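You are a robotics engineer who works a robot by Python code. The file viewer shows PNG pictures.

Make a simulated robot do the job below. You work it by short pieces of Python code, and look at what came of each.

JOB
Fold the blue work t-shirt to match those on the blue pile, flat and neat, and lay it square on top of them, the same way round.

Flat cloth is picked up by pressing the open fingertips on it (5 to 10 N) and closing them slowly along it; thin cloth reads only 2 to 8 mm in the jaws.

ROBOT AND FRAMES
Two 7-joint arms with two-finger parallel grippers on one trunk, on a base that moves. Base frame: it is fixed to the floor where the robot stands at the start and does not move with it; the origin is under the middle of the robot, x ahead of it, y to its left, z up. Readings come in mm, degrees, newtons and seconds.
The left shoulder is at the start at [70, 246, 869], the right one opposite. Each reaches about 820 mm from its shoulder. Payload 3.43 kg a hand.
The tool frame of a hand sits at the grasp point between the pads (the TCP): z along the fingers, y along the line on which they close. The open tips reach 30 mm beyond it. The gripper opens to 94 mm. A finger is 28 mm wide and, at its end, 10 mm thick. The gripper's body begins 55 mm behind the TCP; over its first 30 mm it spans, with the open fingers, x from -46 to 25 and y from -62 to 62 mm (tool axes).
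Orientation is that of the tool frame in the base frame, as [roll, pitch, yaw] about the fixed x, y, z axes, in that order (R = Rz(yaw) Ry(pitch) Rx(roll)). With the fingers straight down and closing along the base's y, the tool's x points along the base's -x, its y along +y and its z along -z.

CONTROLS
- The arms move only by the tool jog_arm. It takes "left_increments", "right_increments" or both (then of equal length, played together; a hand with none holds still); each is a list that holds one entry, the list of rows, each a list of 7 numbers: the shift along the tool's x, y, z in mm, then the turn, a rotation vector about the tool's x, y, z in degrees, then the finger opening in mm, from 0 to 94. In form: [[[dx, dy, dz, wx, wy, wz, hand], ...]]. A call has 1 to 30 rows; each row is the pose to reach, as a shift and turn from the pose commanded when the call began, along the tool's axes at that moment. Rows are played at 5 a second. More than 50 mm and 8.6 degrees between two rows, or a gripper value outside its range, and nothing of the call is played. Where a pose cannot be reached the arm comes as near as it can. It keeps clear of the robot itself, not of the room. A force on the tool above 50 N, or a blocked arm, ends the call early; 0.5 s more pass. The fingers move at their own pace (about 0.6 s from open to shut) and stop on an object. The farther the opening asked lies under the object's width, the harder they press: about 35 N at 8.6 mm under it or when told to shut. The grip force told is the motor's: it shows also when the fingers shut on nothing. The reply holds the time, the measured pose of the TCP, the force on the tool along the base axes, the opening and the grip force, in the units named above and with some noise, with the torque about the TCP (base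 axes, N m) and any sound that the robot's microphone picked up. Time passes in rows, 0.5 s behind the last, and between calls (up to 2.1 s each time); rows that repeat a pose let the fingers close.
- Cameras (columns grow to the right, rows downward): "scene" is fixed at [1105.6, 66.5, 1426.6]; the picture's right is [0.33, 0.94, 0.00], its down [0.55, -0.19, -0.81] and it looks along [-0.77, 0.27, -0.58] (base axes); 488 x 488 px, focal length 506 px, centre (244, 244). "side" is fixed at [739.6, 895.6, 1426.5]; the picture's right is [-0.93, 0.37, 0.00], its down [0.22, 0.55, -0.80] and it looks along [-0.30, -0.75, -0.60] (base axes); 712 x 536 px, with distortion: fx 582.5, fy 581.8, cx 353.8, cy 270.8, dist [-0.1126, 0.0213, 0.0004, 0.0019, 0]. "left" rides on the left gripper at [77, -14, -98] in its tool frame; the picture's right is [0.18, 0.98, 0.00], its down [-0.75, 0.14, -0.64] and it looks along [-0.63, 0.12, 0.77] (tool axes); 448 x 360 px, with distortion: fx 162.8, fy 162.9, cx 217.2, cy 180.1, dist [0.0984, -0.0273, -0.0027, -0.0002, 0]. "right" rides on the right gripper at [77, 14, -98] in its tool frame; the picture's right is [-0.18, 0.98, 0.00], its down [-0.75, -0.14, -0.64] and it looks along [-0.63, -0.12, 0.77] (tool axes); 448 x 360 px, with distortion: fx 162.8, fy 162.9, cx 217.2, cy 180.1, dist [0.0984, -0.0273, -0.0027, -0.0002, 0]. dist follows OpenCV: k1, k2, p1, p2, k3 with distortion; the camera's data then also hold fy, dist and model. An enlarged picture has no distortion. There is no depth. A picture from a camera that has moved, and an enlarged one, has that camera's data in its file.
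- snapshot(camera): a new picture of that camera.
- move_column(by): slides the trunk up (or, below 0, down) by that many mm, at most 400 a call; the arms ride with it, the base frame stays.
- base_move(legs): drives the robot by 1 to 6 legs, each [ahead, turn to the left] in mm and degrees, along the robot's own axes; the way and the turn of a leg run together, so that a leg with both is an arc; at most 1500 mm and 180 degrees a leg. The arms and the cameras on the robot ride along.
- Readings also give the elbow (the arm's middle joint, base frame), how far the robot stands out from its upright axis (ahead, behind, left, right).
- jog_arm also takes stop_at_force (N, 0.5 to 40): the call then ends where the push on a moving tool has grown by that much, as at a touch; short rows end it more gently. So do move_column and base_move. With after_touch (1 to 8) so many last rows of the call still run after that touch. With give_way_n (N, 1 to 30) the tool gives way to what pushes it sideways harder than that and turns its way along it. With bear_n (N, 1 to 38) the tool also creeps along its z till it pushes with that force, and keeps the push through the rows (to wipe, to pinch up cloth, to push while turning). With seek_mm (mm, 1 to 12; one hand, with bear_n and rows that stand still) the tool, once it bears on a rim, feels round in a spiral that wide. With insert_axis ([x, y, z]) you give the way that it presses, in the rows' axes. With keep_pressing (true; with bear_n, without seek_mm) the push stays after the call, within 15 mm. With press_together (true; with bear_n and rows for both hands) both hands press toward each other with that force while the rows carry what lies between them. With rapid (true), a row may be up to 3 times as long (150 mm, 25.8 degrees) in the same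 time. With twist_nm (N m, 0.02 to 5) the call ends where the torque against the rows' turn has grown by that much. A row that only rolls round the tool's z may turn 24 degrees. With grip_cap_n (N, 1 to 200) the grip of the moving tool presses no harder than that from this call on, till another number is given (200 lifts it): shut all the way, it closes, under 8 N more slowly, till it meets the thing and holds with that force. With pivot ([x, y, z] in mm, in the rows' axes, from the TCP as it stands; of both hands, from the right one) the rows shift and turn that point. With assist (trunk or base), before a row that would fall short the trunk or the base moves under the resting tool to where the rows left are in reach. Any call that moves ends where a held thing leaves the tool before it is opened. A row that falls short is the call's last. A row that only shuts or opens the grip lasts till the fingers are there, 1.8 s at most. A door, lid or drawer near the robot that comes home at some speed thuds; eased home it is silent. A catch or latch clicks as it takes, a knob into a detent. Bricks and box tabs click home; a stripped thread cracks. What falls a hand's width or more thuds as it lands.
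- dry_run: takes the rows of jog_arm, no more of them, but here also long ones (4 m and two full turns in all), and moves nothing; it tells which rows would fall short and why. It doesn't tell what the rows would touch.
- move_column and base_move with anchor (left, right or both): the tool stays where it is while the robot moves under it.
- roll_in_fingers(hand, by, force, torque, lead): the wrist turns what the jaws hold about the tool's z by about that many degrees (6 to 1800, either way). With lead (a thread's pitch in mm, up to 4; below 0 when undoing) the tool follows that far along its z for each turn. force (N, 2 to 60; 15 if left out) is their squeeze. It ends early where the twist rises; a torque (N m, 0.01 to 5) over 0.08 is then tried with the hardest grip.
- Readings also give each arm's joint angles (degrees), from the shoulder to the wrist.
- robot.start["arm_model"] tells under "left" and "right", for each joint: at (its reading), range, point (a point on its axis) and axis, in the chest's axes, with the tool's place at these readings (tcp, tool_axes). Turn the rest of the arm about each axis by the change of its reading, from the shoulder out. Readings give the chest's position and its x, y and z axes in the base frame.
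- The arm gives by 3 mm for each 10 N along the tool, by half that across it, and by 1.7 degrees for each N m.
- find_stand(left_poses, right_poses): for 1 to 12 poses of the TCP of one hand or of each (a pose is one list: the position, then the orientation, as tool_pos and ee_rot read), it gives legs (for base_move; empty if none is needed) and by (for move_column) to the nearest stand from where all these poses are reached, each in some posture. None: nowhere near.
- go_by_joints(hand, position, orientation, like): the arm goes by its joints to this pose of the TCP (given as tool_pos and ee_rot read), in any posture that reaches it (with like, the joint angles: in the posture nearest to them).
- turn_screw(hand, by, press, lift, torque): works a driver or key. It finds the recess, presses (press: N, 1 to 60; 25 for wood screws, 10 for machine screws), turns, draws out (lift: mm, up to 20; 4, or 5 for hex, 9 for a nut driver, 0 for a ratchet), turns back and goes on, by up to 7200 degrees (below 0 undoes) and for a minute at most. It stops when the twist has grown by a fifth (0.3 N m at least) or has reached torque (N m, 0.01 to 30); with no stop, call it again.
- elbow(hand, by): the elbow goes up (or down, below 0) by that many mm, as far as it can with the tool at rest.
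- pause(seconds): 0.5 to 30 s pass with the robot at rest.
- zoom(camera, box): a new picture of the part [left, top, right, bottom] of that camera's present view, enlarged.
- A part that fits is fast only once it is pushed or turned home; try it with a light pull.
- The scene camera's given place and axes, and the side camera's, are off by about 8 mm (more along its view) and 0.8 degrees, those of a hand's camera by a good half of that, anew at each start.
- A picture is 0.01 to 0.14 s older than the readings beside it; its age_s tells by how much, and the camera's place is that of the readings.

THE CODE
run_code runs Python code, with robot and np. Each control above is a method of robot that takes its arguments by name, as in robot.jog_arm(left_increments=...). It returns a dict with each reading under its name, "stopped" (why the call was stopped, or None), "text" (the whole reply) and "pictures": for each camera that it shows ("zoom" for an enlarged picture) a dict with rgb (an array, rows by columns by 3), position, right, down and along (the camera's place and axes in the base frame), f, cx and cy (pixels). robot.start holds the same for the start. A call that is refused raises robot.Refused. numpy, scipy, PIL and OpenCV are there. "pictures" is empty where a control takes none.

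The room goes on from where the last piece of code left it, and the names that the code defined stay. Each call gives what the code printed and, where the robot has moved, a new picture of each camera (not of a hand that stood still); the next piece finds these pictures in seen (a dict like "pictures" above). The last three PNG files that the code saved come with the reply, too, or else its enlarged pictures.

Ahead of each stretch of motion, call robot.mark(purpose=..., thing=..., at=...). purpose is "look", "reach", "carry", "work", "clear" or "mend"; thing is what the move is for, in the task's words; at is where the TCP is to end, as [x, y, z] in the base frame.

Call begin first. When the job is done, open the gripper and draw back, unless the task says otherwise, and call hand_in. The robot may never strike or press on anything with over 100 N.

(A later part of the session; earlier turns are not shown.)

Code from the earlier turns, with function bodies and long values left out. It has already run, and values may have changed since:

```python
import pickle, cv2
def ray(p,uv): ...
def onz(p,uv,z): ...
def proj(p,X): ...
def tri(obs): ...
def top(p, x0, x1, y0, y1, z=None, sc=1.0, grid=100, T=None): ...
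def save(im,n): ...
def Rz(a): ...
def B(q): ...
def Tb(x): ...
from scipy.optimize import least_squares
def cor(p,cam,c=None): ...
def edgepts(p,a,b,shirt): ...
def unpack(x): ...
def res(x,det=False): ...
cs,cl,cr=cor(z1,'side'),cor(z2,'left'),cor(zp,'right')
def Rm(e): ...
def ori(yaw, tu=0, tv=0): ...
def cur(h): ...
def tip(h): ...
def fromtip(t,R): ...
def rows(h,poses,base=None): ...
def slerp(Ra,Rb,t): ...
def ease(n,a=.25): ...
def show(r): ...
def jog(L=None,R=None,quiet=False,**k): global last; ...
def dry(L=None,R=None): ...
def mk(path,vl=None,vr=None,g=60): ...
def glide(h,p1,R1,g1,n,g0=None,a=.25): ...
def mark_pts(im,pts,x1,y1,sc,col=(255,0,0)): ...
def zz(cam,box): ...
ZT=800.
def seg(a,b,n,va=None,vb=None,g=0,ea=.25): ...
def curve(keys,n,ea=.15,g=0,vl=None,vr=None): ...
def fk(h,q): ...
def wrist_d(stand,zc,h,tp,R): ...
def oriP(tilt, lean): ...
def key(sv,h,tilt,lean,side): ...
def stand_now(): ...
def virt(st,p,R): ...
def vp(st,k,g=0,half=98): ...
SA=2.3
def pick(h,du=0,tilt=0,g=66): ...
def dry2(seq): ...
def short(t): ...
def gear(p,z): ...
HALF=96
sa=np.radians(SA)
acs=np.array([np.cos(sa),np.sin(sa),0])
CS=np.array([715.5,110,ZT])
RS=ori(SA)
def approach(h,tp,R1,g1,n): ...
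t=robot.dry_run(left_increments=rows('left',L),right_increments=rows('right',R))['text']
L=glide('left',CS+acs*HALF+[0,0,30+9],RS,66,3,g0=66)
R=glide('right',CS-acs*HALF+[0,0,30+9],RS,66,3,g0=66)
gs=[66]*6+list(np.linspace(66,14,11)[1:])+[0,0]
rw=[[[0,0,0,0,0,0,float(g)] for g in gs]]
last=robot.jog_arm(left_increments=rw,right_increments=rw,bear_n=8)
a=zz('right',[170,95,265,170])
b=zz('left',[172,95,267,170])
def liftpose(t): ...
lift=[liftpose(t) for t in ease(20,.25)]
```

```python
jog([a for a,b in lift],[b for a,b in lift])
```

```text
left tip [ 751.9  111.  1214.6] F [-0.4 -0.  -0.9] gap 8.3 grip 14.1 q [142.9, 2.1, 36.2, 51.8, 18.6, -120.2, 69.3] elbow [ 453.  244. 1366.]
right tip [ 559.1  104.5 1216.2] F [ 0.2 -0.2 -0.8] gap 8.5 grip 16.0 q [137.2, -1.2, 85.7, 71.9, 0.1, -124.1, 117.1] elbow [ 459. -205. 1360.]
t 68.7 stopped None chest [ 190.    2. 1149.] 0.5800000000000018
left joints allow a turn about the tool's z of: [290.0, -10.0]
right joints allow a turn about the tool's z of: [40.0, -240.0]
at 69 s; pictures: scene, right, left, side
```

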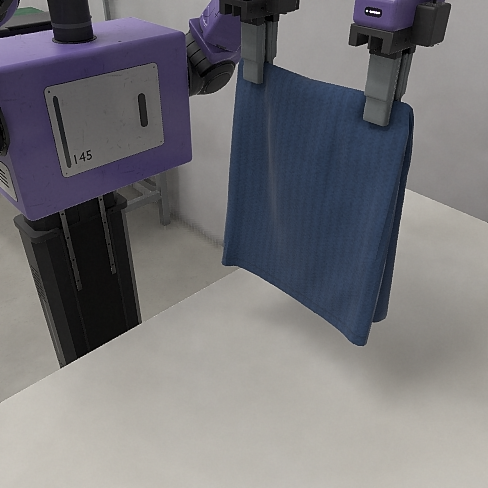

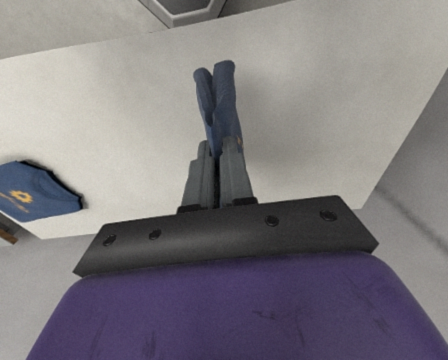

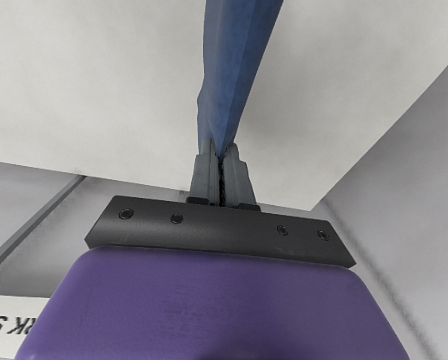

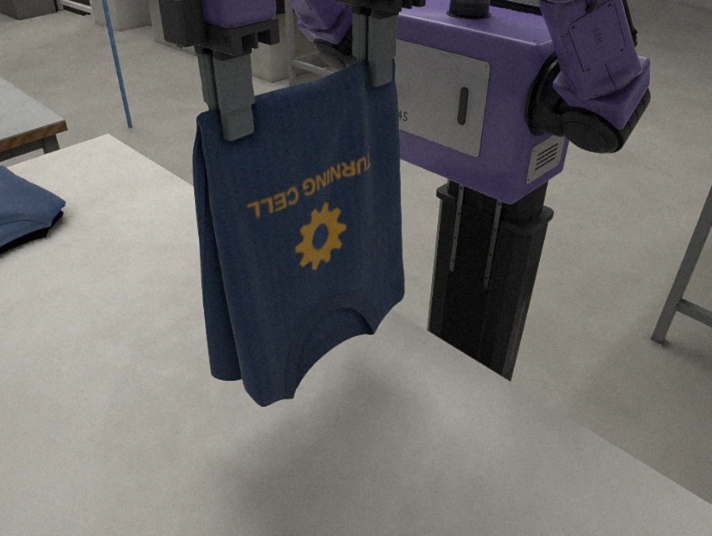

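```python
ha=zz('scene',[200,160,420,380]); hb=zz('side',[180,250,430,430]); hr=zz('right',[170,45,270,165]); zp2=zz('right',[0,145,100,230])
def up(im,f=2,g=.7): return cv2.resize((255*(im/255.)**g).astype(np.uint8),None,fx=f,fy=f,interpolation=cv2.INTER_CUBIC)
save(up(ha['rgb']),'a.png'); save(up(hb['rgb']),'b.png'); save(np.hstack([up(hr['rgb']),up(zp2['rgb'],g=1)]),'c.png')
HT={h:tip(h) for h in ('left','right')}
```

```text
at 69 s; pictures: a.png, b.png, c.png
```

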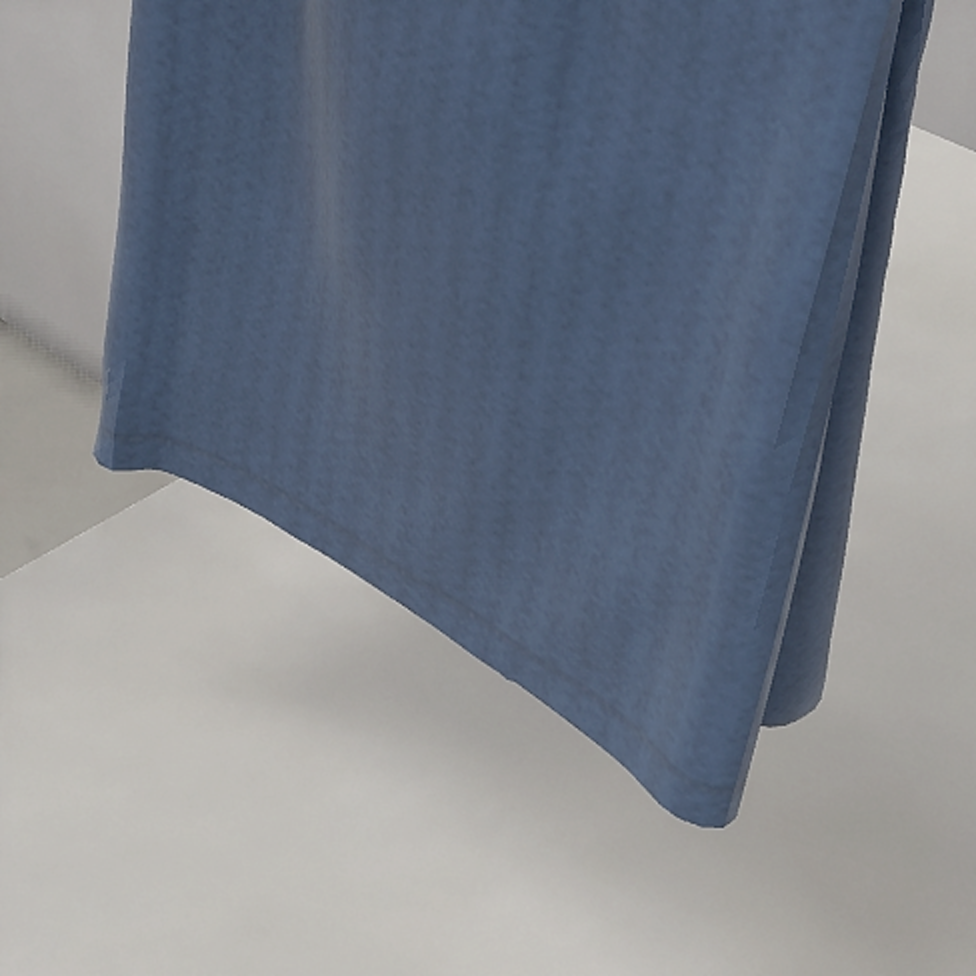

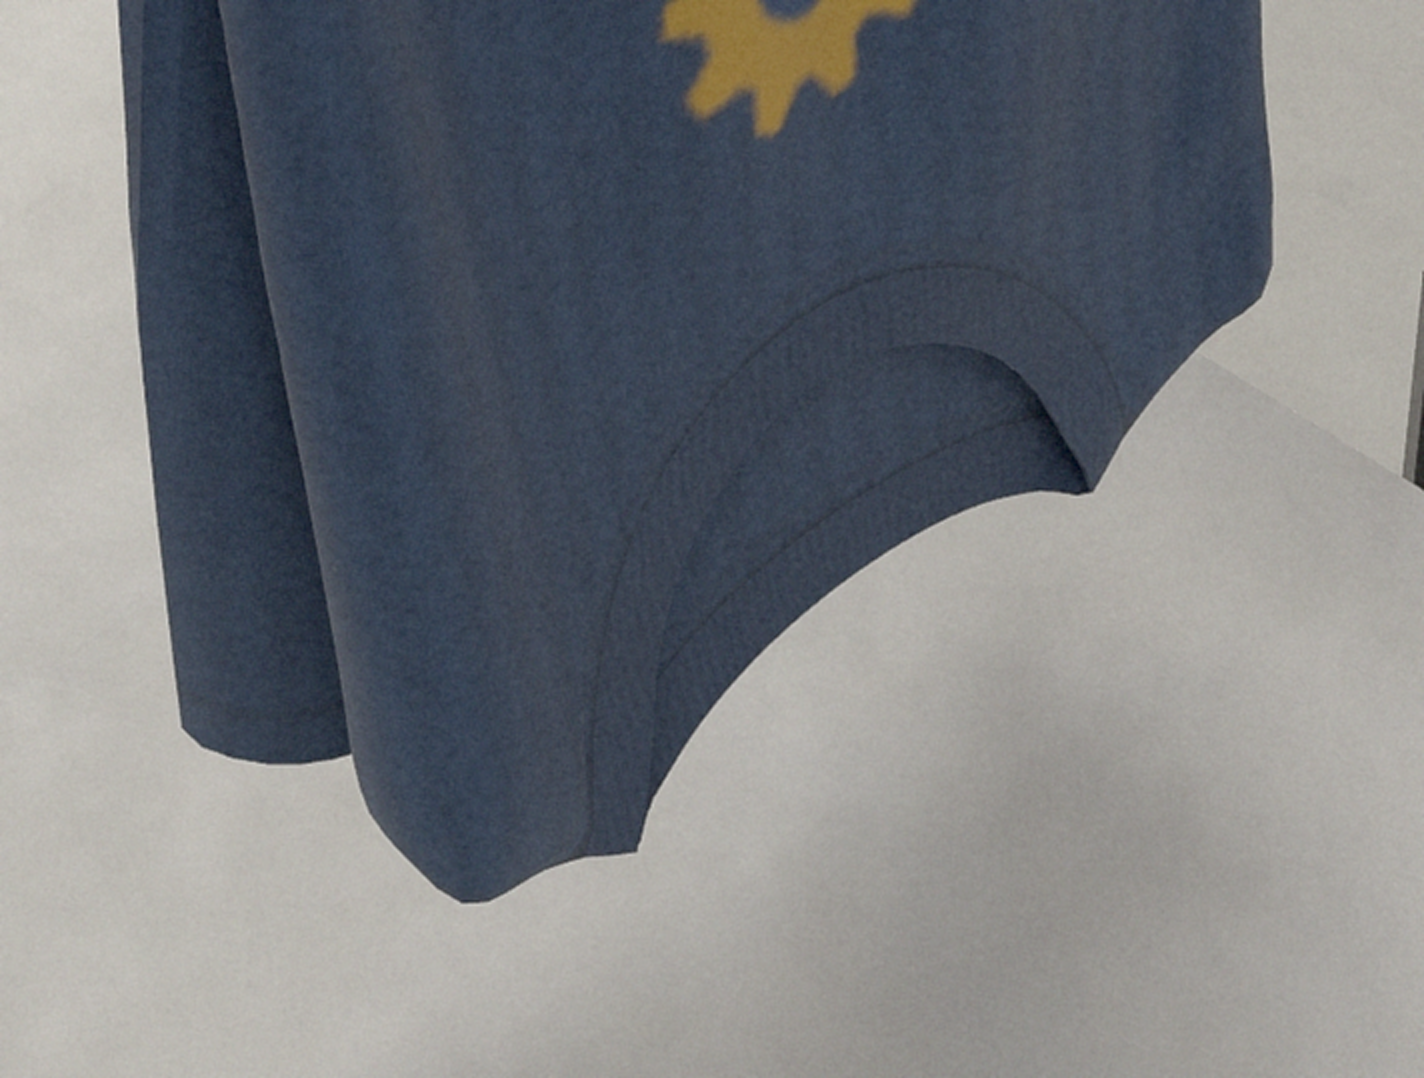

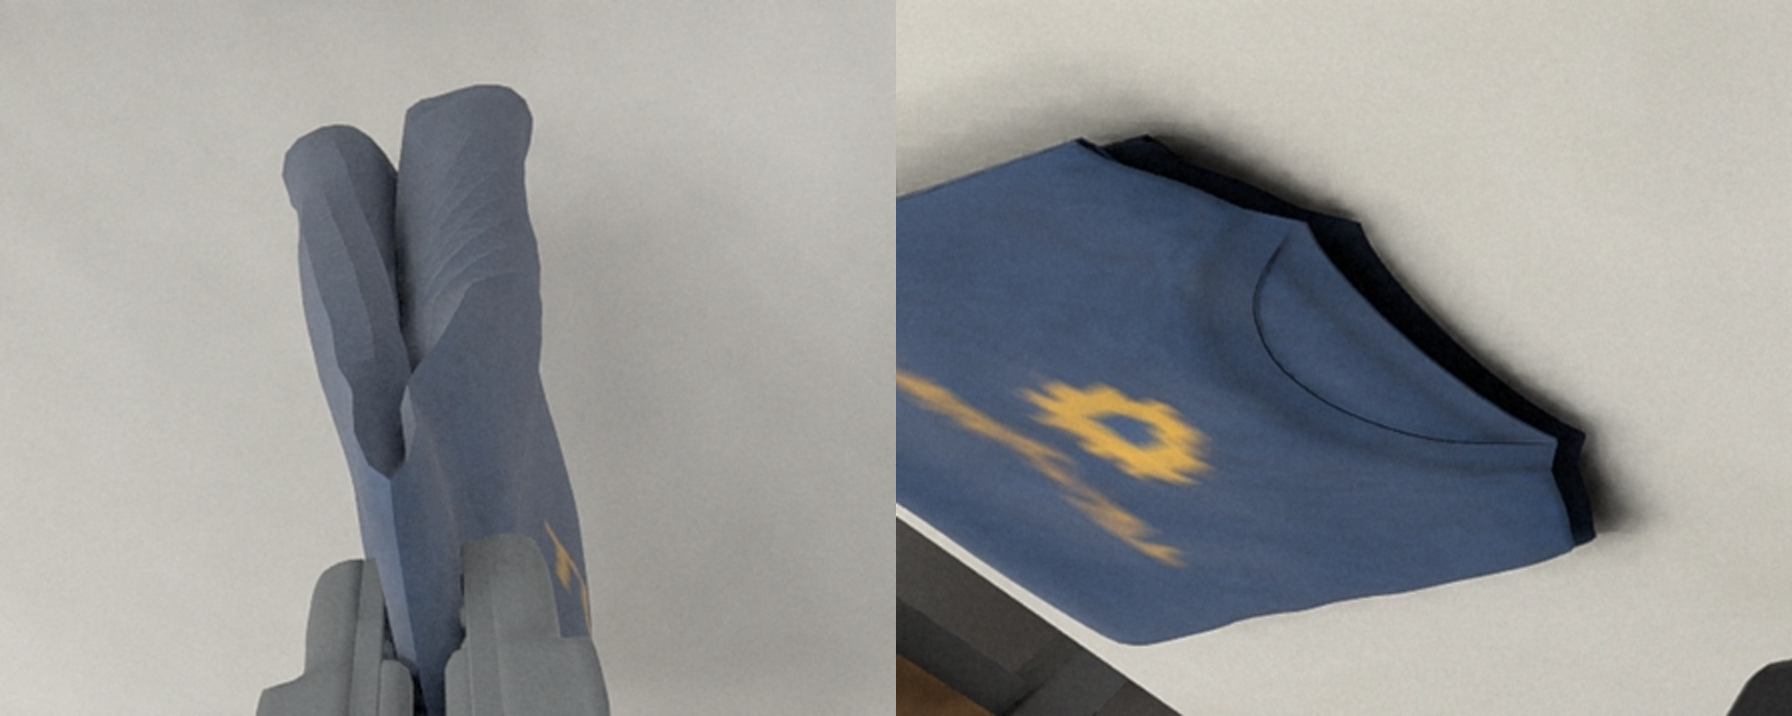

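```python
A_,B_,C_=cor(ha,'scene'),cor(hb,'side'),cor(hr,'right')
mid=(HT['left']+HT['right'])/2
def rel(X): d=Tb(X)-mid; return np.array([d@acs,d@np.array([np.sin(sa),-np.cos(sa),0]),d[2]])
for k,v in {'hem far':[(A_,(722,826)),(B_,(215,755))],'sh far':[(A_,(800,718)),(B_,(400,850))],'hem near':[(A_,(100,465)),(C_,(325,125))],'sh near':[(B_,(1262,295)),(C_,(500,86))]}.items():
    X,e=tri([(p,np.array(uv)/2) for p,uv in v]); print(k,rel(X),e)
# neck points: on the plane of the collar half
for off in (-15,-25,-35):
    o=[]
    for uv in [(637,851),(1092,492)]:
        r_=ray(B_,np.array(uv)/2)[0]; n=B([np.sin(sa),-np.cos(sa),0]); t=(off-(B_['position']-B(mid))@n)/(r_@n); o.append(rel(B_['position']+r_*t))
    print('neck',off,o)
def drive(st,legs):
    u,v,ps=st[:3]; out=[]
    for a,t in legs:
        for i in range(50):
            ps+=t/100; u+=a/50*np.cos(np.radians(ps)); v+=a/50*np.sin(np.radians(ps)); ps+=t/100; out.append((u,v,ps))
    return np.array(out)
GOAL=np.array([396,-614,-38.5])
st0=stand_now()
f=lambda x: drive(st0,[[0,x[0]],[x[1],0],[330,GOAL[2]-st0[2]-x[0]]])[-1,:2]-GOAL[:2]
x=least_squares(f,[-85,400]).x; legs=[[0,round(x[0],1)],[round(x[1]),0],[330,round(GOAL[2]-st0[2]-x[0],1)]]; print(legs)
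P=drive(st0,legs); ps=np.radians(P[:,2])
col=np.max([P[:,0]+cx*np.cos(ps)-cy*np.sin(ps) for cx,cy in[(-62,115),(-200,115),(-62,-115)]],0)
print('column to edge',454-col.max(),'base to leg',np.hypot(P[:,0]-497,P[:,1]+927).min()-272-28,P[::15])
```

```text
hem far [ 143.2   26.3 -310.1] [array([-1.2, -1.3]), array([-1.8,  2. ])]
sh far [ 136.2  -27.4 -304.6] [array([-1.3, -1.4]), array([-2. ,  2.3])]
hem near [-134.    32.3 -317.2] [array([ 3.9, -0. ]), array([-3.7, -2.6])]
sh near [-132.6  -34.7 -314.1] [array([-2.8, -0.3]), array([ 1.4, -1.8])]
neck -15 [array([  64.9,  -15. , -372.3]), array([ -93.6,  -15. , -367.3])]
neck -25 [array([  72.8,  -25. , -358.1]), array([ -81.9,  -25. , -353.2])]
neck -35 [array([  80.6,  -35. , -343.9]), array([ -70.1,  -35. , -339.1])]
[[0, np.float64(-82.7)], [340, 0], [330, np.float64(43.7)]]
column to edge 34.57162479473925 base to leg 28.485230302430978 [[ 190.2    2.2   -1.1]
 [ 190.2    2.2  -25.9]
 [ 190.2    2.2  -50.7]
 [ 190.2    2.2  -75.5]
 [ 200.5  -71.9  -82.1]
 [ 214.5 -172.9  -82.1]
 [ 228.4 -274.   -82.1]
 [ 244.  -373.5  -76.9]
 [ 277.3 -466.5  -63.8]
 [ 330.8 -549.6  -50.7]]
at 69 s; pictures: none, as the robot has not moved
```

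```python
robot.mark(purpose='carry',thing='blue work t-shirt, hanging halved, to the blue pile',at=B([900,-870,ZT+445]).tolist())
last=robot.base_move(legs=[[0,-82.7],[340,0]]); show(last)
PD={k:robot.snapshot(camera=k)['pictures'][k] for k in ['left','right']}
```

```text
left tip [ 423.  -869.1 1216.3] F [-0.3  0.6 -0.3] gap 8.1 grip 12.5 q [143.0, 2.1, 36.1, 51.9, 18.6, -120.1, 69.0] elbow [ 514. -556. 1366.]
right tip [ 390.2 -679.  1217.3] F [ 0.4 -0.3  0.1] gap 8.3 grip 14.5 q [137.3, -1.3, 85.6, 71.7, 0.2, -124.1, 116.9] elbow [  70. -626. 1360.]
t 75.2 stopped None chest [ 238. -328. 1149.] -81.62
at 75 s; pictures: scene, right, left, side
```

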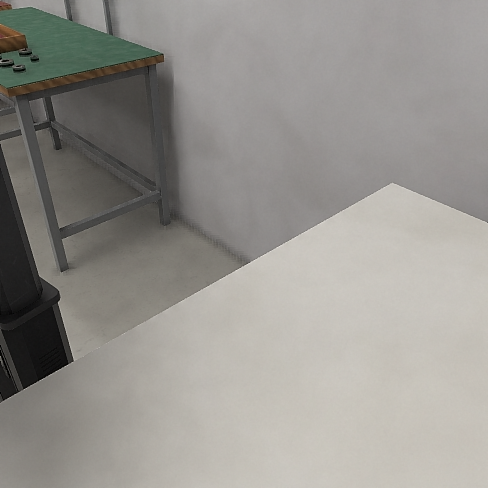

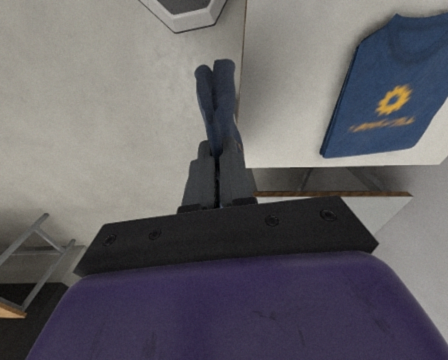

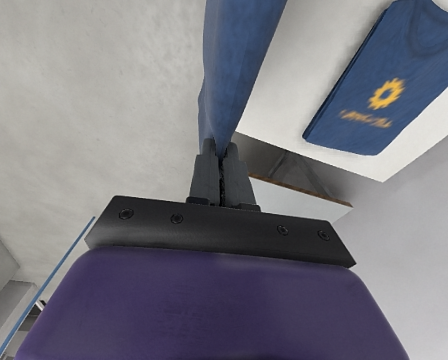

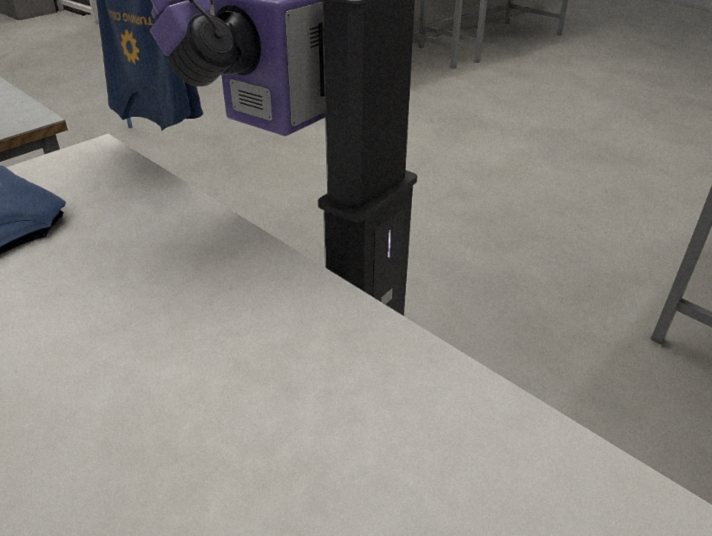

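```python
dr=zz('right',[305,5,448,170]); dl=zz('left',[290,0,448,165]); dg=zz('right',[130,0,310,190])
save(up(dr['rgb'],3,1),'a.png'); save(up(dl['rgb'],3,1),'b.png'); save(up(dg['rgb'],2,.8),'c.png')
print(last['robot x, y, heading'],Tb(np.r_[last['robot x, y, heading'][:2],0]))
```

```text
[348.7, -209.8, -58.9] [ 240.6 -328.2    0. ]
at 77 s; pictures: a.png, b.png, c.png
```

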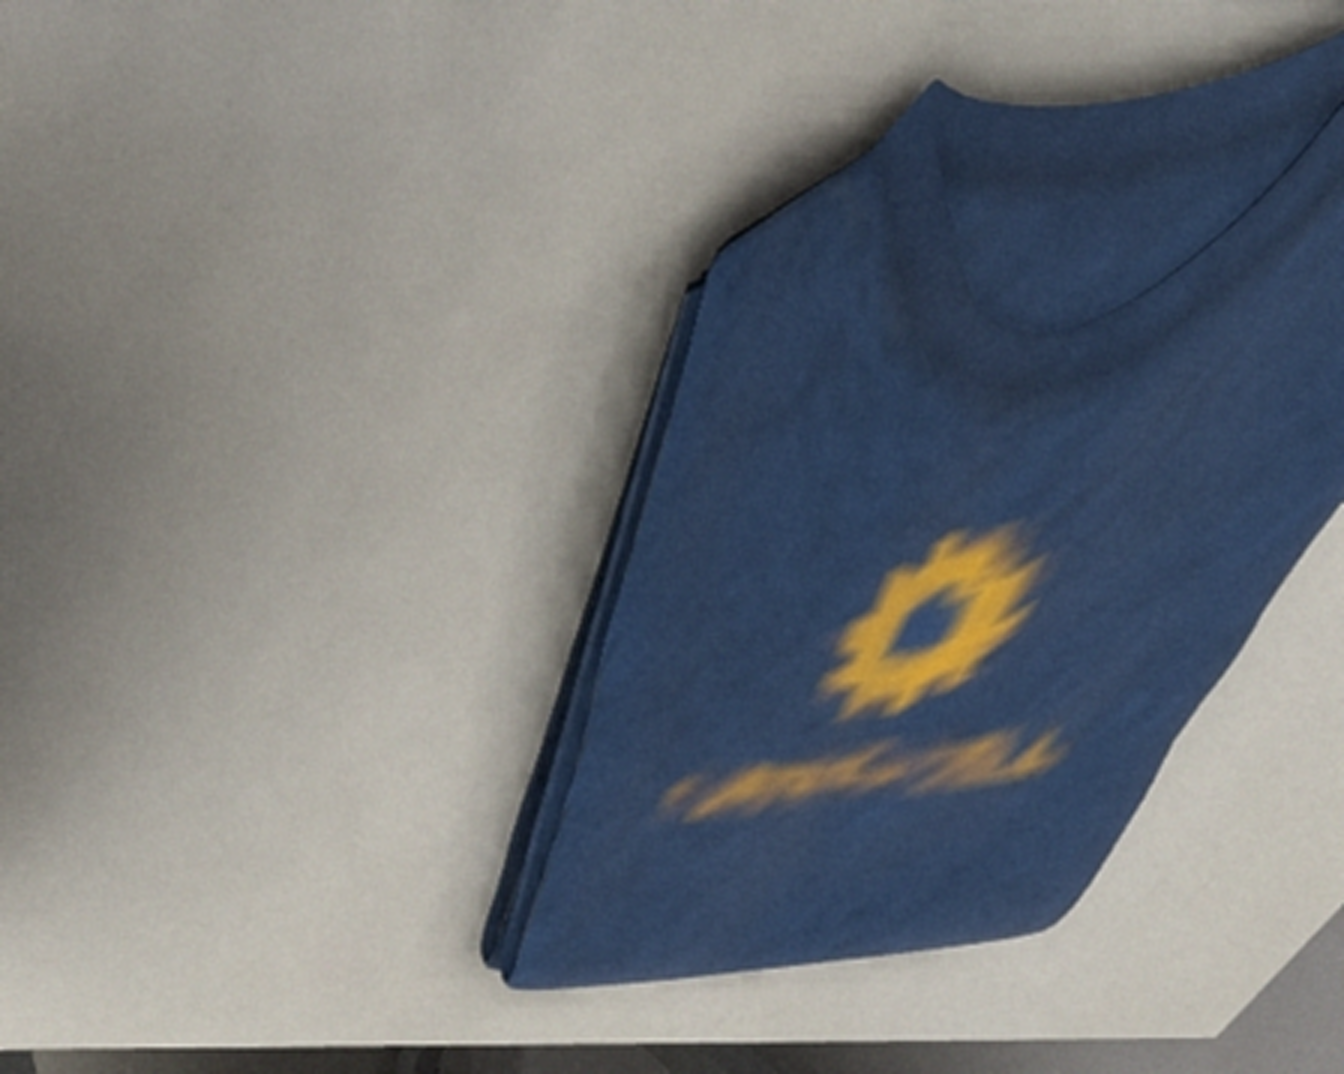

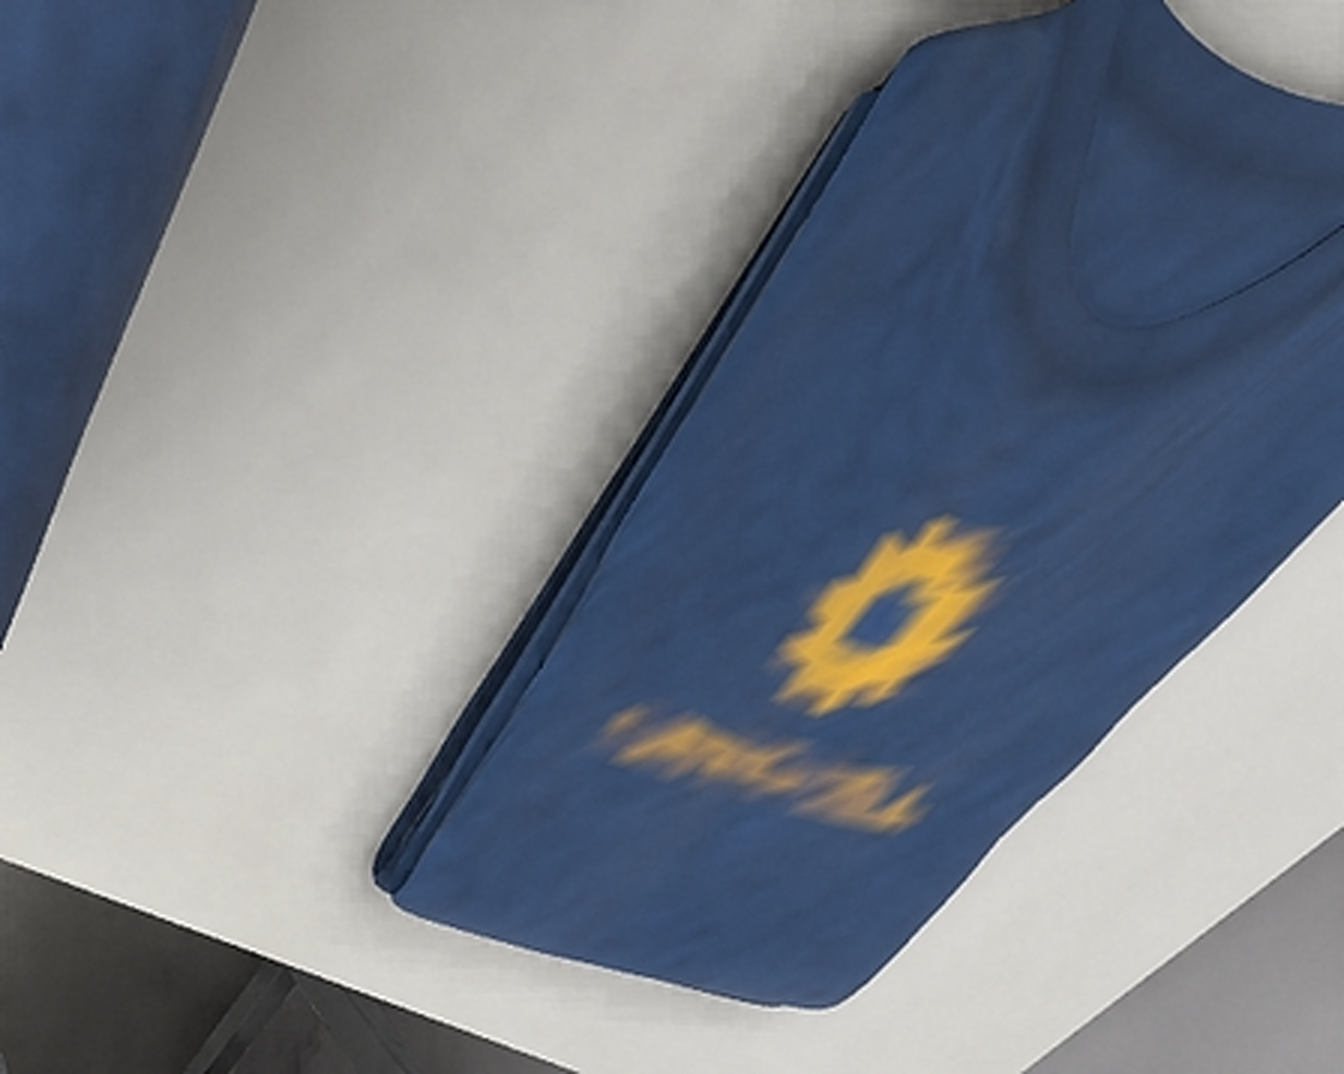

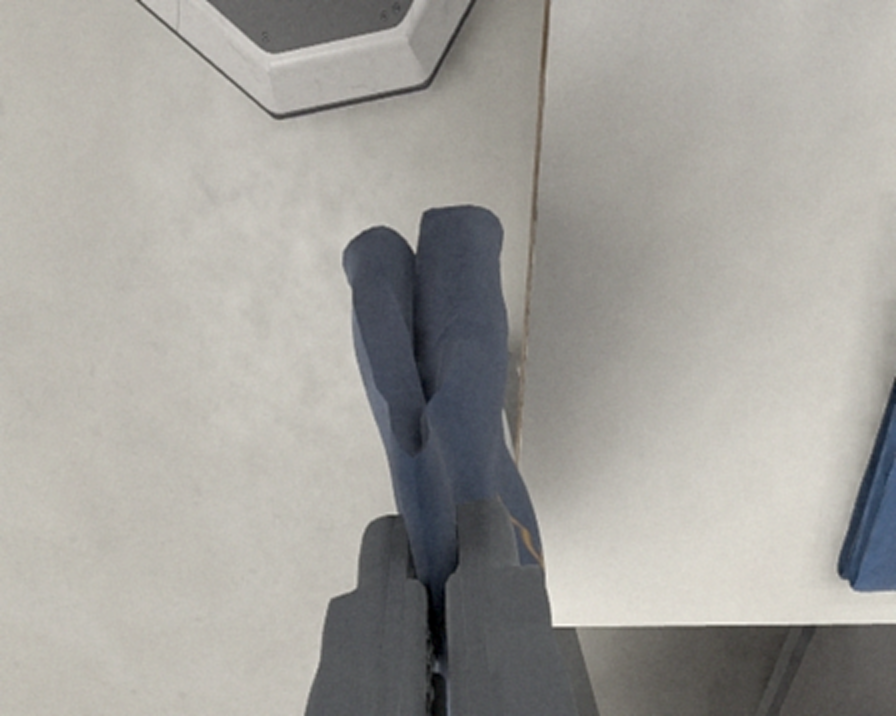

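```python
DR,DL,Z2=cor(dr,'right'),cor(dl,'left'),cor(zp2,'right')
t3=lambda a:np.array(a)/3; t2=lambda a:(np.array(a)-[896,0])/2
F={'gear':[(DR,t3((928,622))),(DL,t3((882,615))),(cr,t3((672,556))),(Z2,t2((1125,429)))],
'neck near':[(DR,t3((937,79))),(cr,t3((893,311))),(Z2,t2((1305,221))),(cs,(302,385))],
'neck far':[(cr,t3((1124,563))),(Z2,t2((1557,440))),(cl,(205,177))],
'sh near':[(DR,t3((718,250))),(DL,t3((912,47))),(cr,t3((682,224))),(Z2,t2((1078,142)))],
'fold near':[(DR,t3((510,985))),(DL,t3((397,906))),(cr,t3((135,426)))],
'fold far':[(DR,t3((1050,928))),(DL,t3((835,1005))),(cr,t3((632,818))),(Z2,t2((1130,643)))],
'text near':[(DR,t3((690,820))),(DL,t3((620,762))),(cr,t3((400,482)))],
'table far corner':[(DR,t3((1217,1036))),(cr,t3((753,1001)))]}
PP={}
for k,v in F.items():
    X,e=tri(v); PP[k]=Tb(X); print(k,Tb(X).round(1),np.abs(e).max())
ims=[top(p,680,1080,-1010,-520,z=833,sc=1.8,grid=50,T=B) for p in (DR,DL,cr,Z2)]
save(np.vstack([np.hstack(ims[:2]),np.hstack(ims[2:])]),'ptop.png')
```

```text
gear [ 871.8 -753.1  831.3] 3.0
neck near [ 773.4 -577.4  822.1] 8.0
neck far [ 918.5 -555.7  822.2] 1.0
sh near [ 718.6 -626.6  831.5] 4.2
fold near [ 765.9 -933.9  831.7] 2.5
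fold far [1027.3 -901.1  830.8] 1.7
text near [ 811.4 -839.7  835.5] 2.4
table far corner [1209.3 -988.7  802.4] 0.5
at 77 s; pictures: ptop.png
```

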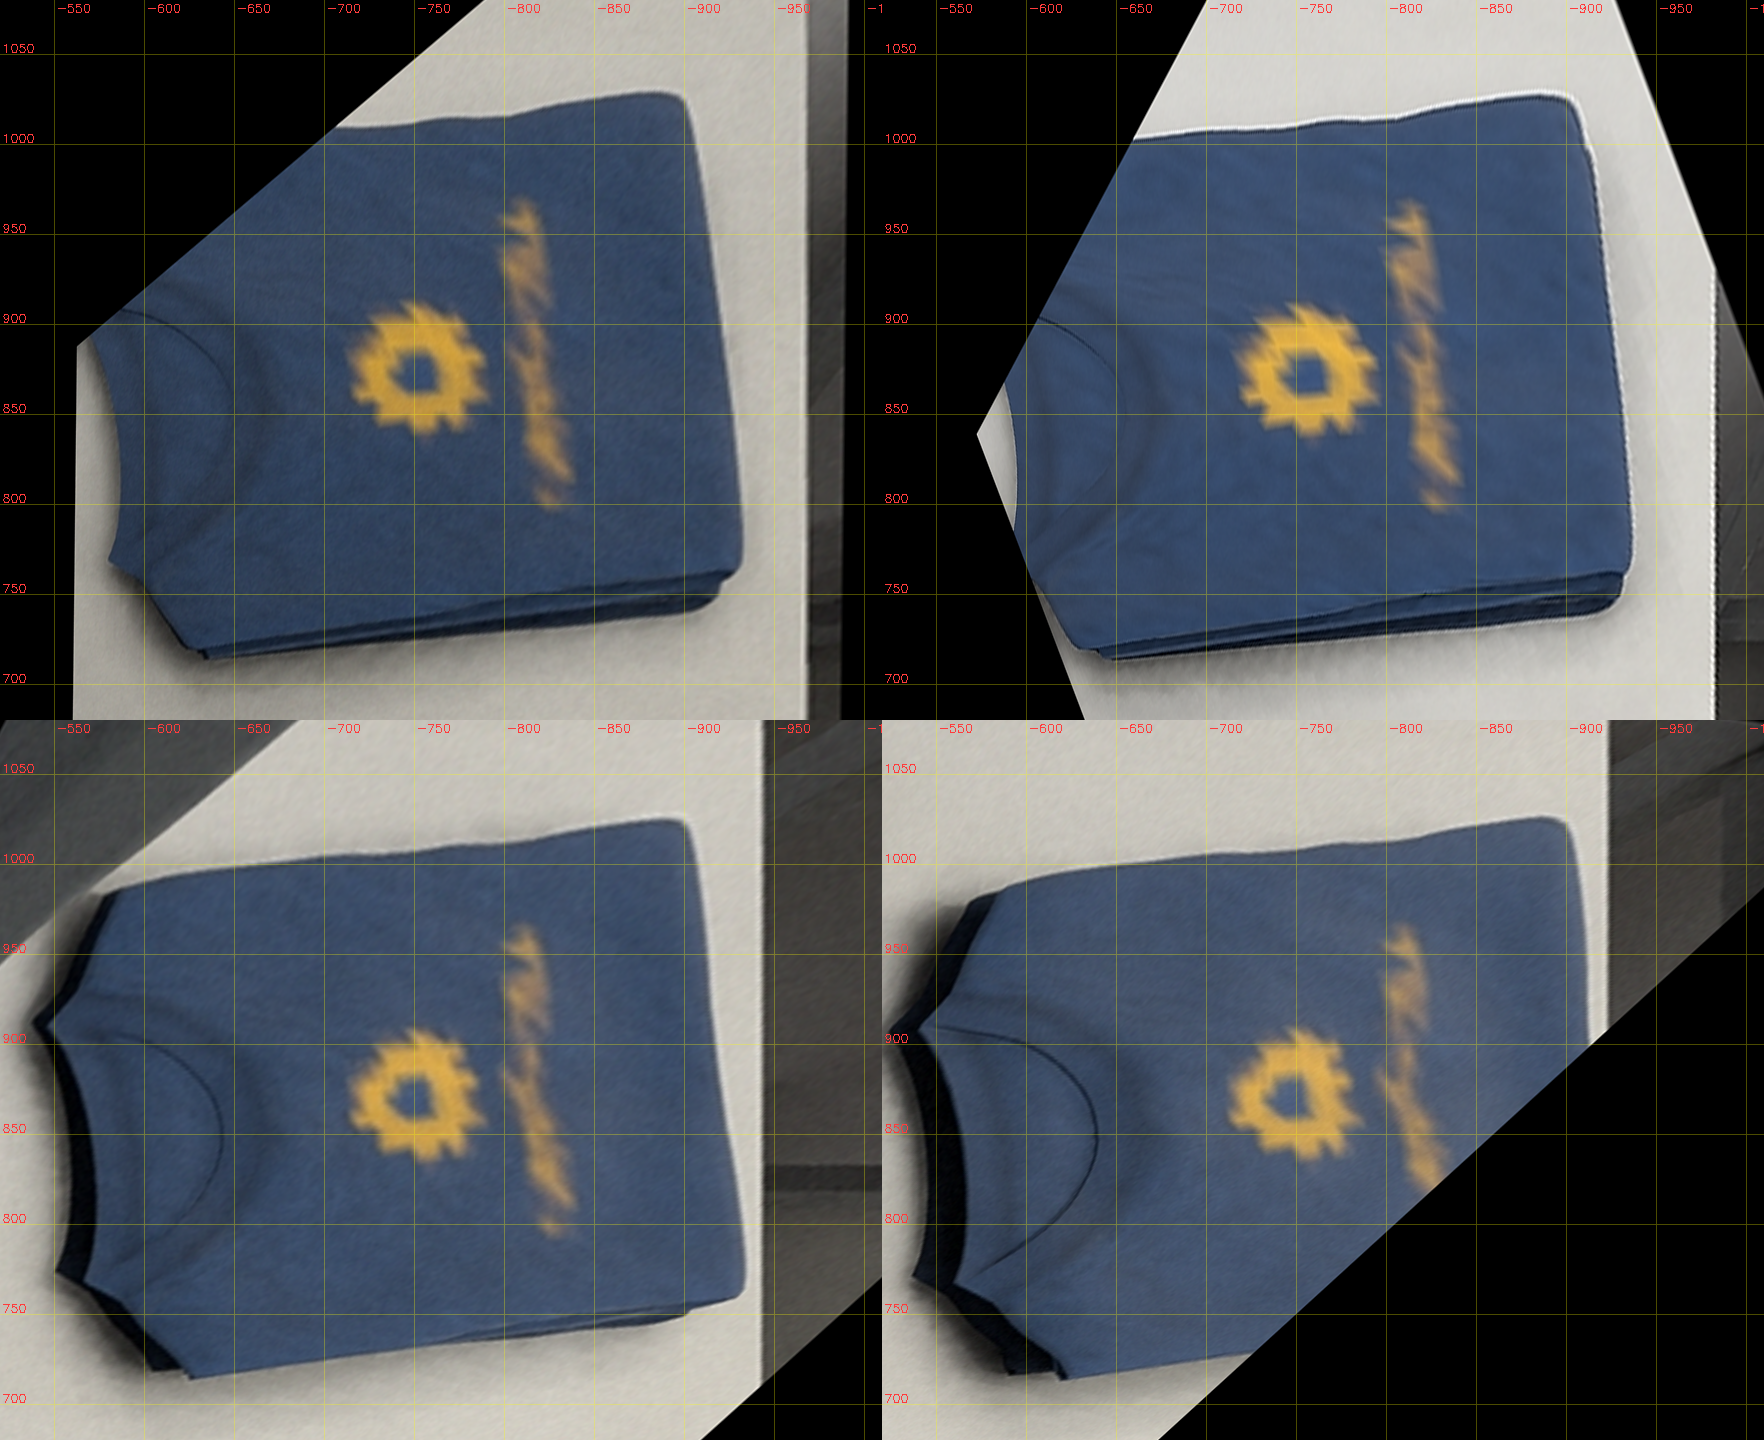

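```python
PA_=np.radians(7.4); ax=np.array([np.sin(PA_),-np.cos(PA_),0]); ac=np.array([np.cos(PA_),np.sin(PA_),0]); N0=np.array([849.3,-566,833.])
st0=stand_now()
f=lambda x: drive(st0,[[x[0],0],[x[1],GOAL[2]-st0[2]]])[-1,:2]-GOAL[:2]
x=least_squares(f,[10,320]).x; print(x)
legs=[[round(x[0]+x[1]),round(GOAL[2]-st0[2],1)]] if abs(x[0])<20 else [[round(x[0]),0],[round(x[1]),round(GOAL[2]-st0[2],1)]]
P=drive(st0,legs); ps=np.radians(P[:,2])
col=np.max([P[:,0]+cx*np.cos(ps)-cy*np.sin(ps) for cx,cy in[(-62,115),(-200,115),(-62,-115)]],0)
print(legs,'column to edge',454-col.max(),'base to leg',np.hypot(P[:,0]-497,P[:,1]+927).min()-272-28,P[-1])
last=robot.base_move(legs=legs); show(last)
```

```text
[ 16.3 319. ]
[[335, np.float64(43.1)]] column to edge 29.52649190459357 base to leg 29.72939007318854 [ 401.4 -611.4  -38.5]
left tip [ 911.9 -882.7 1214.3] F [-0.6  0.7 -0.6] gap 7.9 grip 12.8 q [142.9, 2.0, 36.0, 51.6, 18.8, -120.3, 69.3] elbow [ 759. -591. 1366.]
right tip [ 757.2 -767.3 1215.6] F [ 0.6 -0.  -0.1] gap 8.1 grip 14.3 q [137.3, -1.3, 85.6, 71.8, 0.1, -123.9, 116.6] elbow [ 484. -946. 1360.]
t 80.1 stopped None chest [ 405. -617. 1149.] -38.32
at 80 s; pictures: scene, right, left, side
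```

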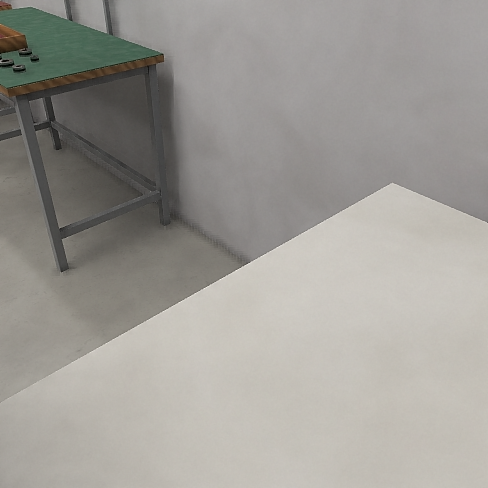

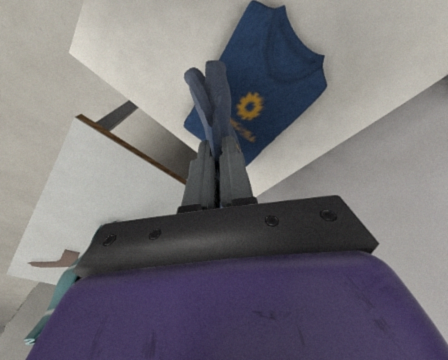

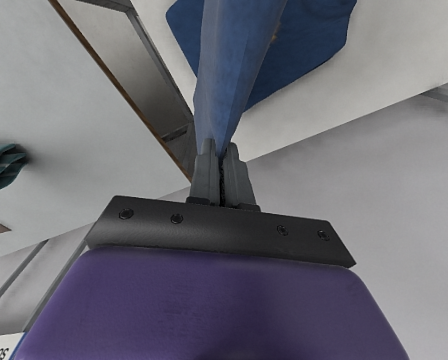

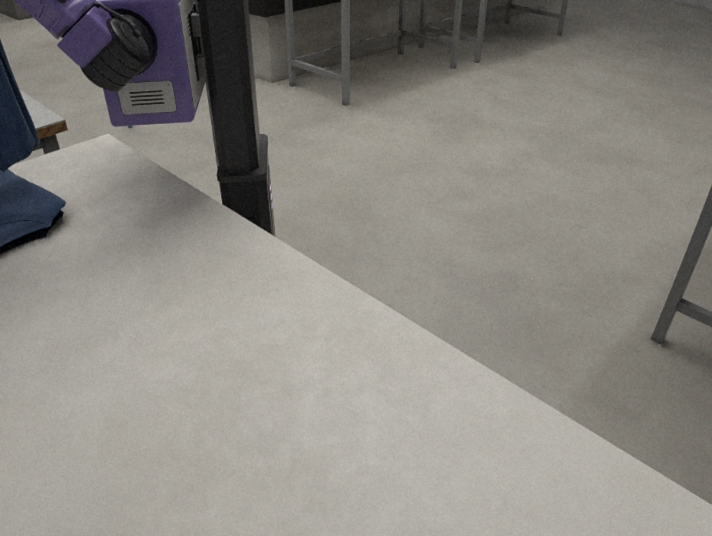

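```python
def pk(sv,h,tilt,lean,lat=0,g=0,half=97):
    o=[]
    for sd in (half,-half):
        t,R=key(sv,h,tilt,lean,sd+lat); o.append((fromtip(t,R),R,g))
    return o
def PB_(Q):  # pile frame (x=across, y=-s) -> base
    return B(np.c_[(N0[:2]+np.outer(Q[:,0],ac[:2])-np.outer(Q[:,1],ax[:2])),Q[:,2]])
def inpile(X): d=np.atleast_2d(X)-N0; return np.c_[d@ax,d@ac,d[:,2]]
def ptop(p,z=833,sc=1.8): return top(p,-200,200,-420,90,z=z,sc=sc,grid=50,T=PB_)
er=zz('right',[170,0,340,175]); el=zz('left',[150,0,370,125])
save(np.vstack([np.hstack([ptop(cor(er,'right')),ptop(cor(el,'left'))]),np.hstack([ptop(DR),ptop(cr)])]),'ptop.png')
# swing to the collar end
m0=(tip('left')+tip('right'))/2; d0=tip('left')-tip('right'); yaw0=np.arctan2(d0[1],d0[0])
def swing(P1,n=18):
    (pl,R1,_),(pr,_,_)=pk(*P1); m1=(pl+pr)/2+30*R1[:,2]; o=[]
    for t in ease(n,.35):
        y=yaw0+(PA_-yaw0)*t; m=m0+(m1-m0)*t; R=Rz(y)@ori(0,0,P1[2]*t); a=np.array([np.cos(y),np.sin(y),0])
        o.append([(fromtip(m+a*sd,R),R,0) for sd in (97,-97)])
    return o
ks=[(-5,313,29,0),(40,288,28,1),(110,232,25,4),(200,155,22,9),(280,80,22,15),(340,15,22,20),(352,50,15,20),(345,110,0,20)]
for P1 in [(-8,368,30,0),(-15,365,32,0),(0,368,30,0),(-8,362,36,0)]:
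    print(P1,short(dry2(swing(P1)+[pk(*k) for k in ks])))
```

```text
(-8, 368, 30, 0) every row is in reach
(-15, 365, 32, 0) every row is in reach
(0, 368, 30, 0) every row is in reach
(-8, 362, 36, 0) every row is in reach
at 83 s; pictures: scene, side, ptop.png
```

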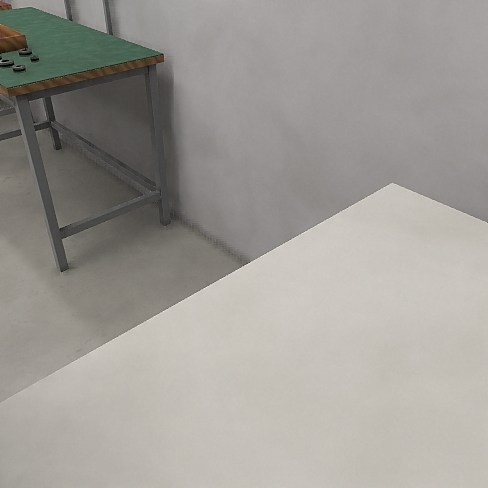

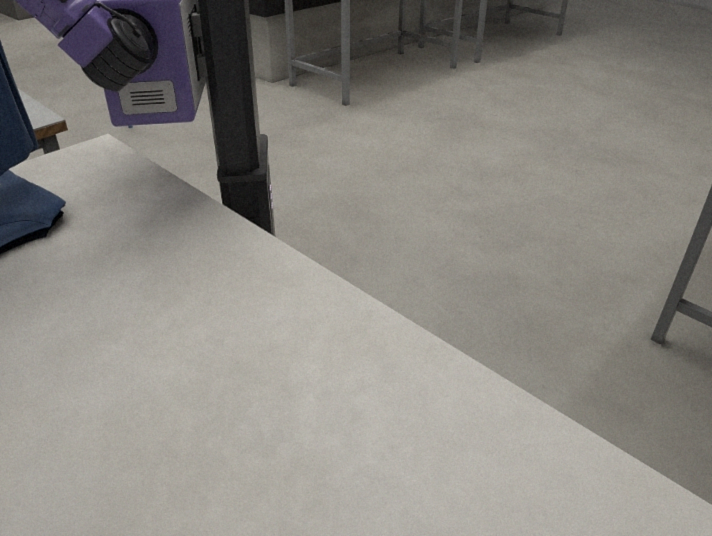

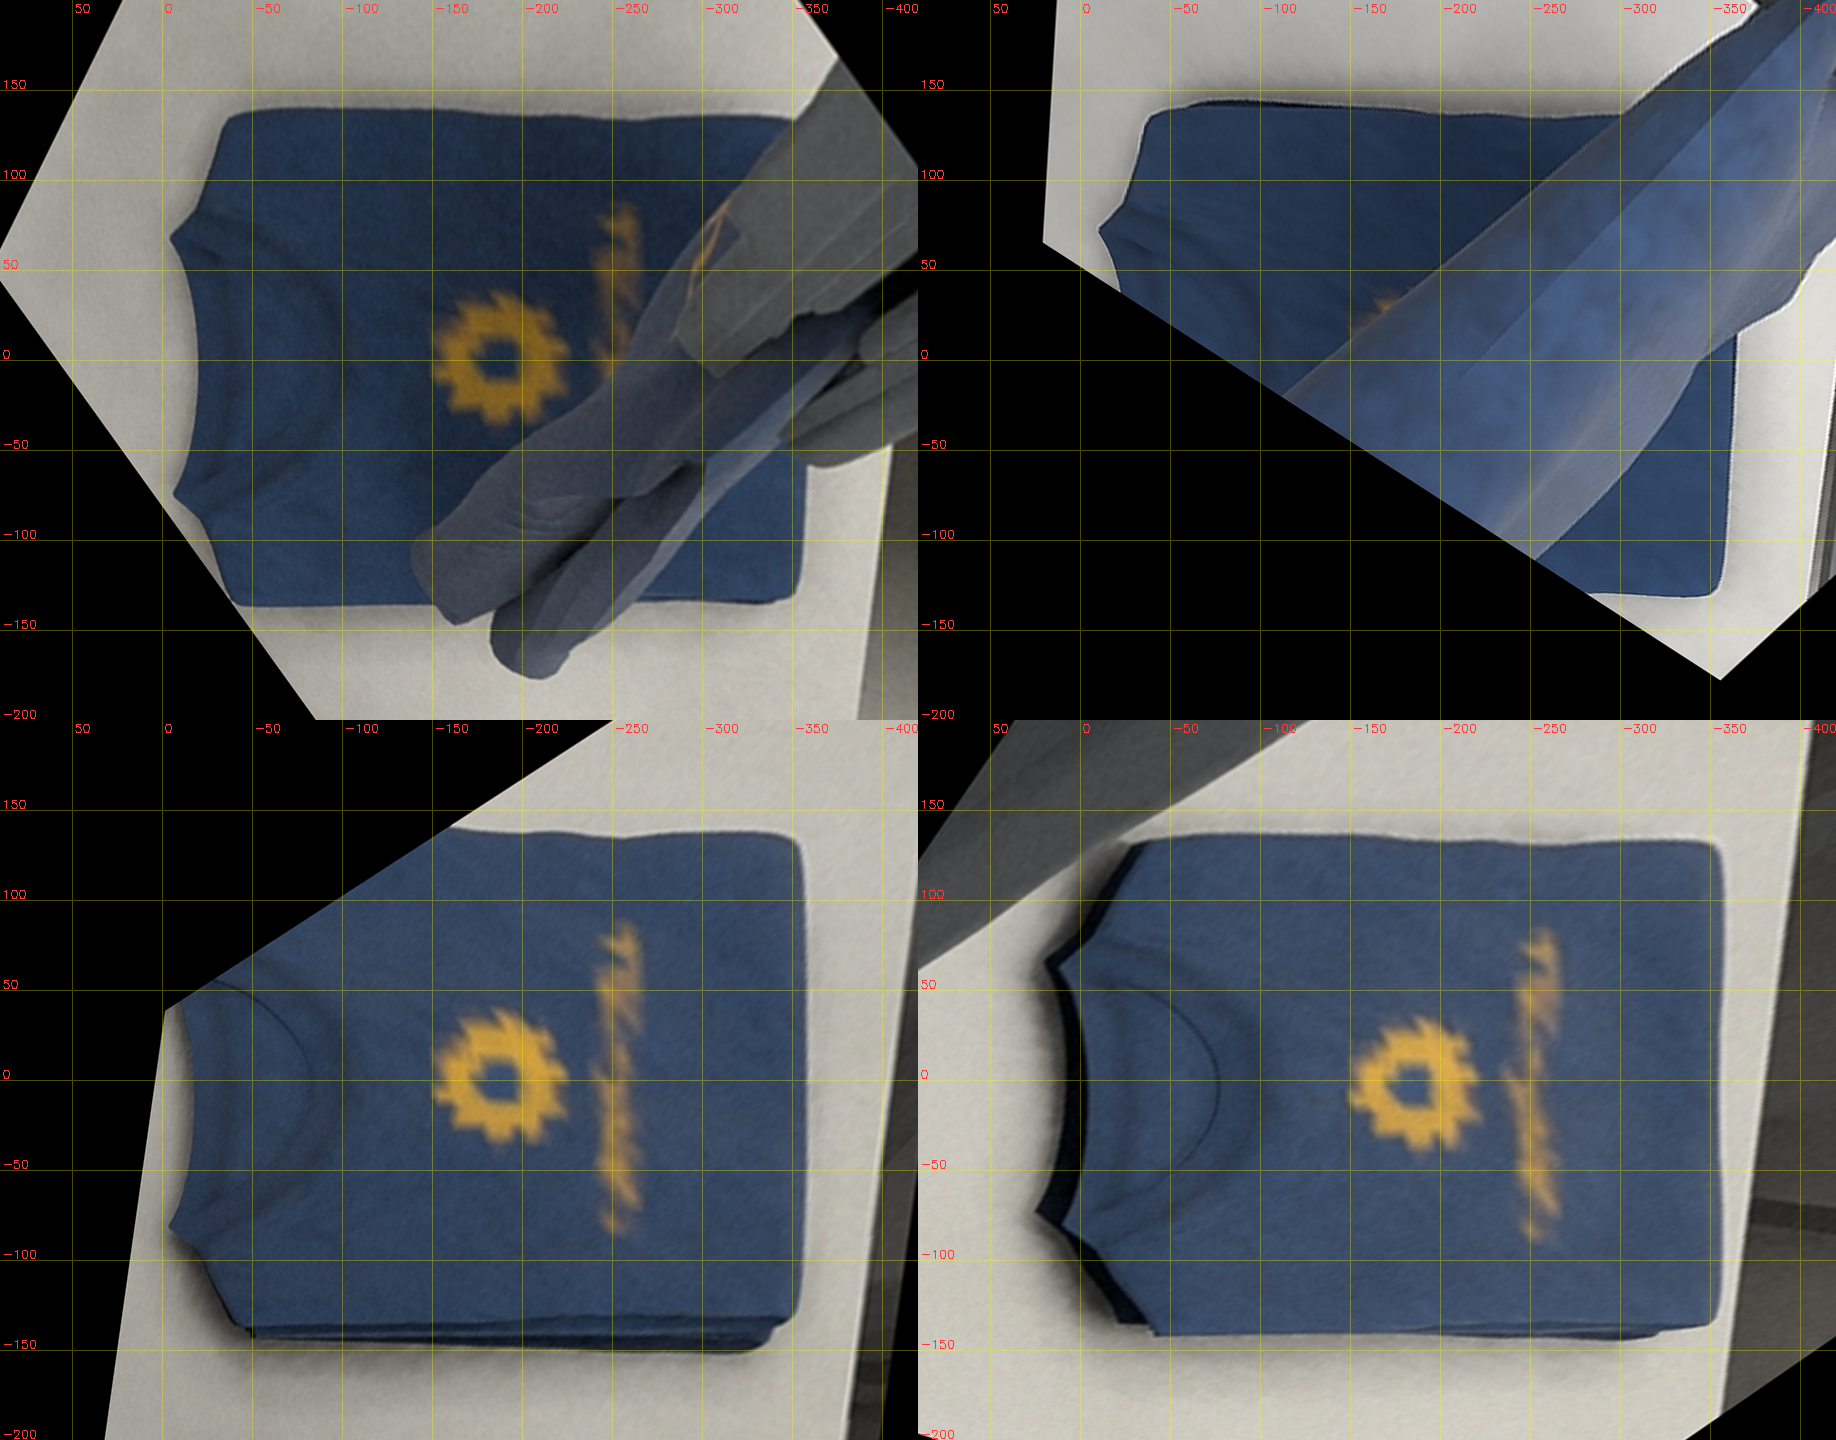

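```python
robot.mark(purpose='carry',thing='blue work t-shirt onto the blue pile, collar end first',at=B(pk(335,15,22,20)[0][0]).tolist())
sw=swing((-10,368,30,0))
jog([a for a,b in sw],[b for a,b in sw])
print(inpile([tip('left'),tip('right')]))
a=zz('side',[0,90,150,290]); b=zz('right',[60,0,330,200])
save(up(a['rgb'],1.5),'a.png'); save(up(b['rgb'],2.5),'b.png')
```

```text
left tip [ 943.4 -543.1 1200.9] F [-0.3  0.4  0.1] gap 7.7 grip 11.9 q [169.5, 39.1, 23.0, 96.3, 17.5, -159.4, 134.4] elbow [ 772. -372. 1372.]
right tip [ 750.9 -568.  1200.7] F [ 0.2 -0.2 -1.6] gap 7.9 grip 13.9 q [118.2, -15.3, 106.6, 69.2, -14.8, -101.7, 80.0] elbow [ 556. -917. 1285.]
t 86.8 stopped None chest [ 404. -616. 1149.] -38.22
left joints allow a turn about the tool's z of: [310.0, -40.0]
right joints allow a turn about the tool's z of: [110.0, -80.0]
[[-10.6  96.2 367.9]
 [-10.7 -97.8 367.7]]
at 87 s; pictures: scene, right, left, side, a.png, b.png
```

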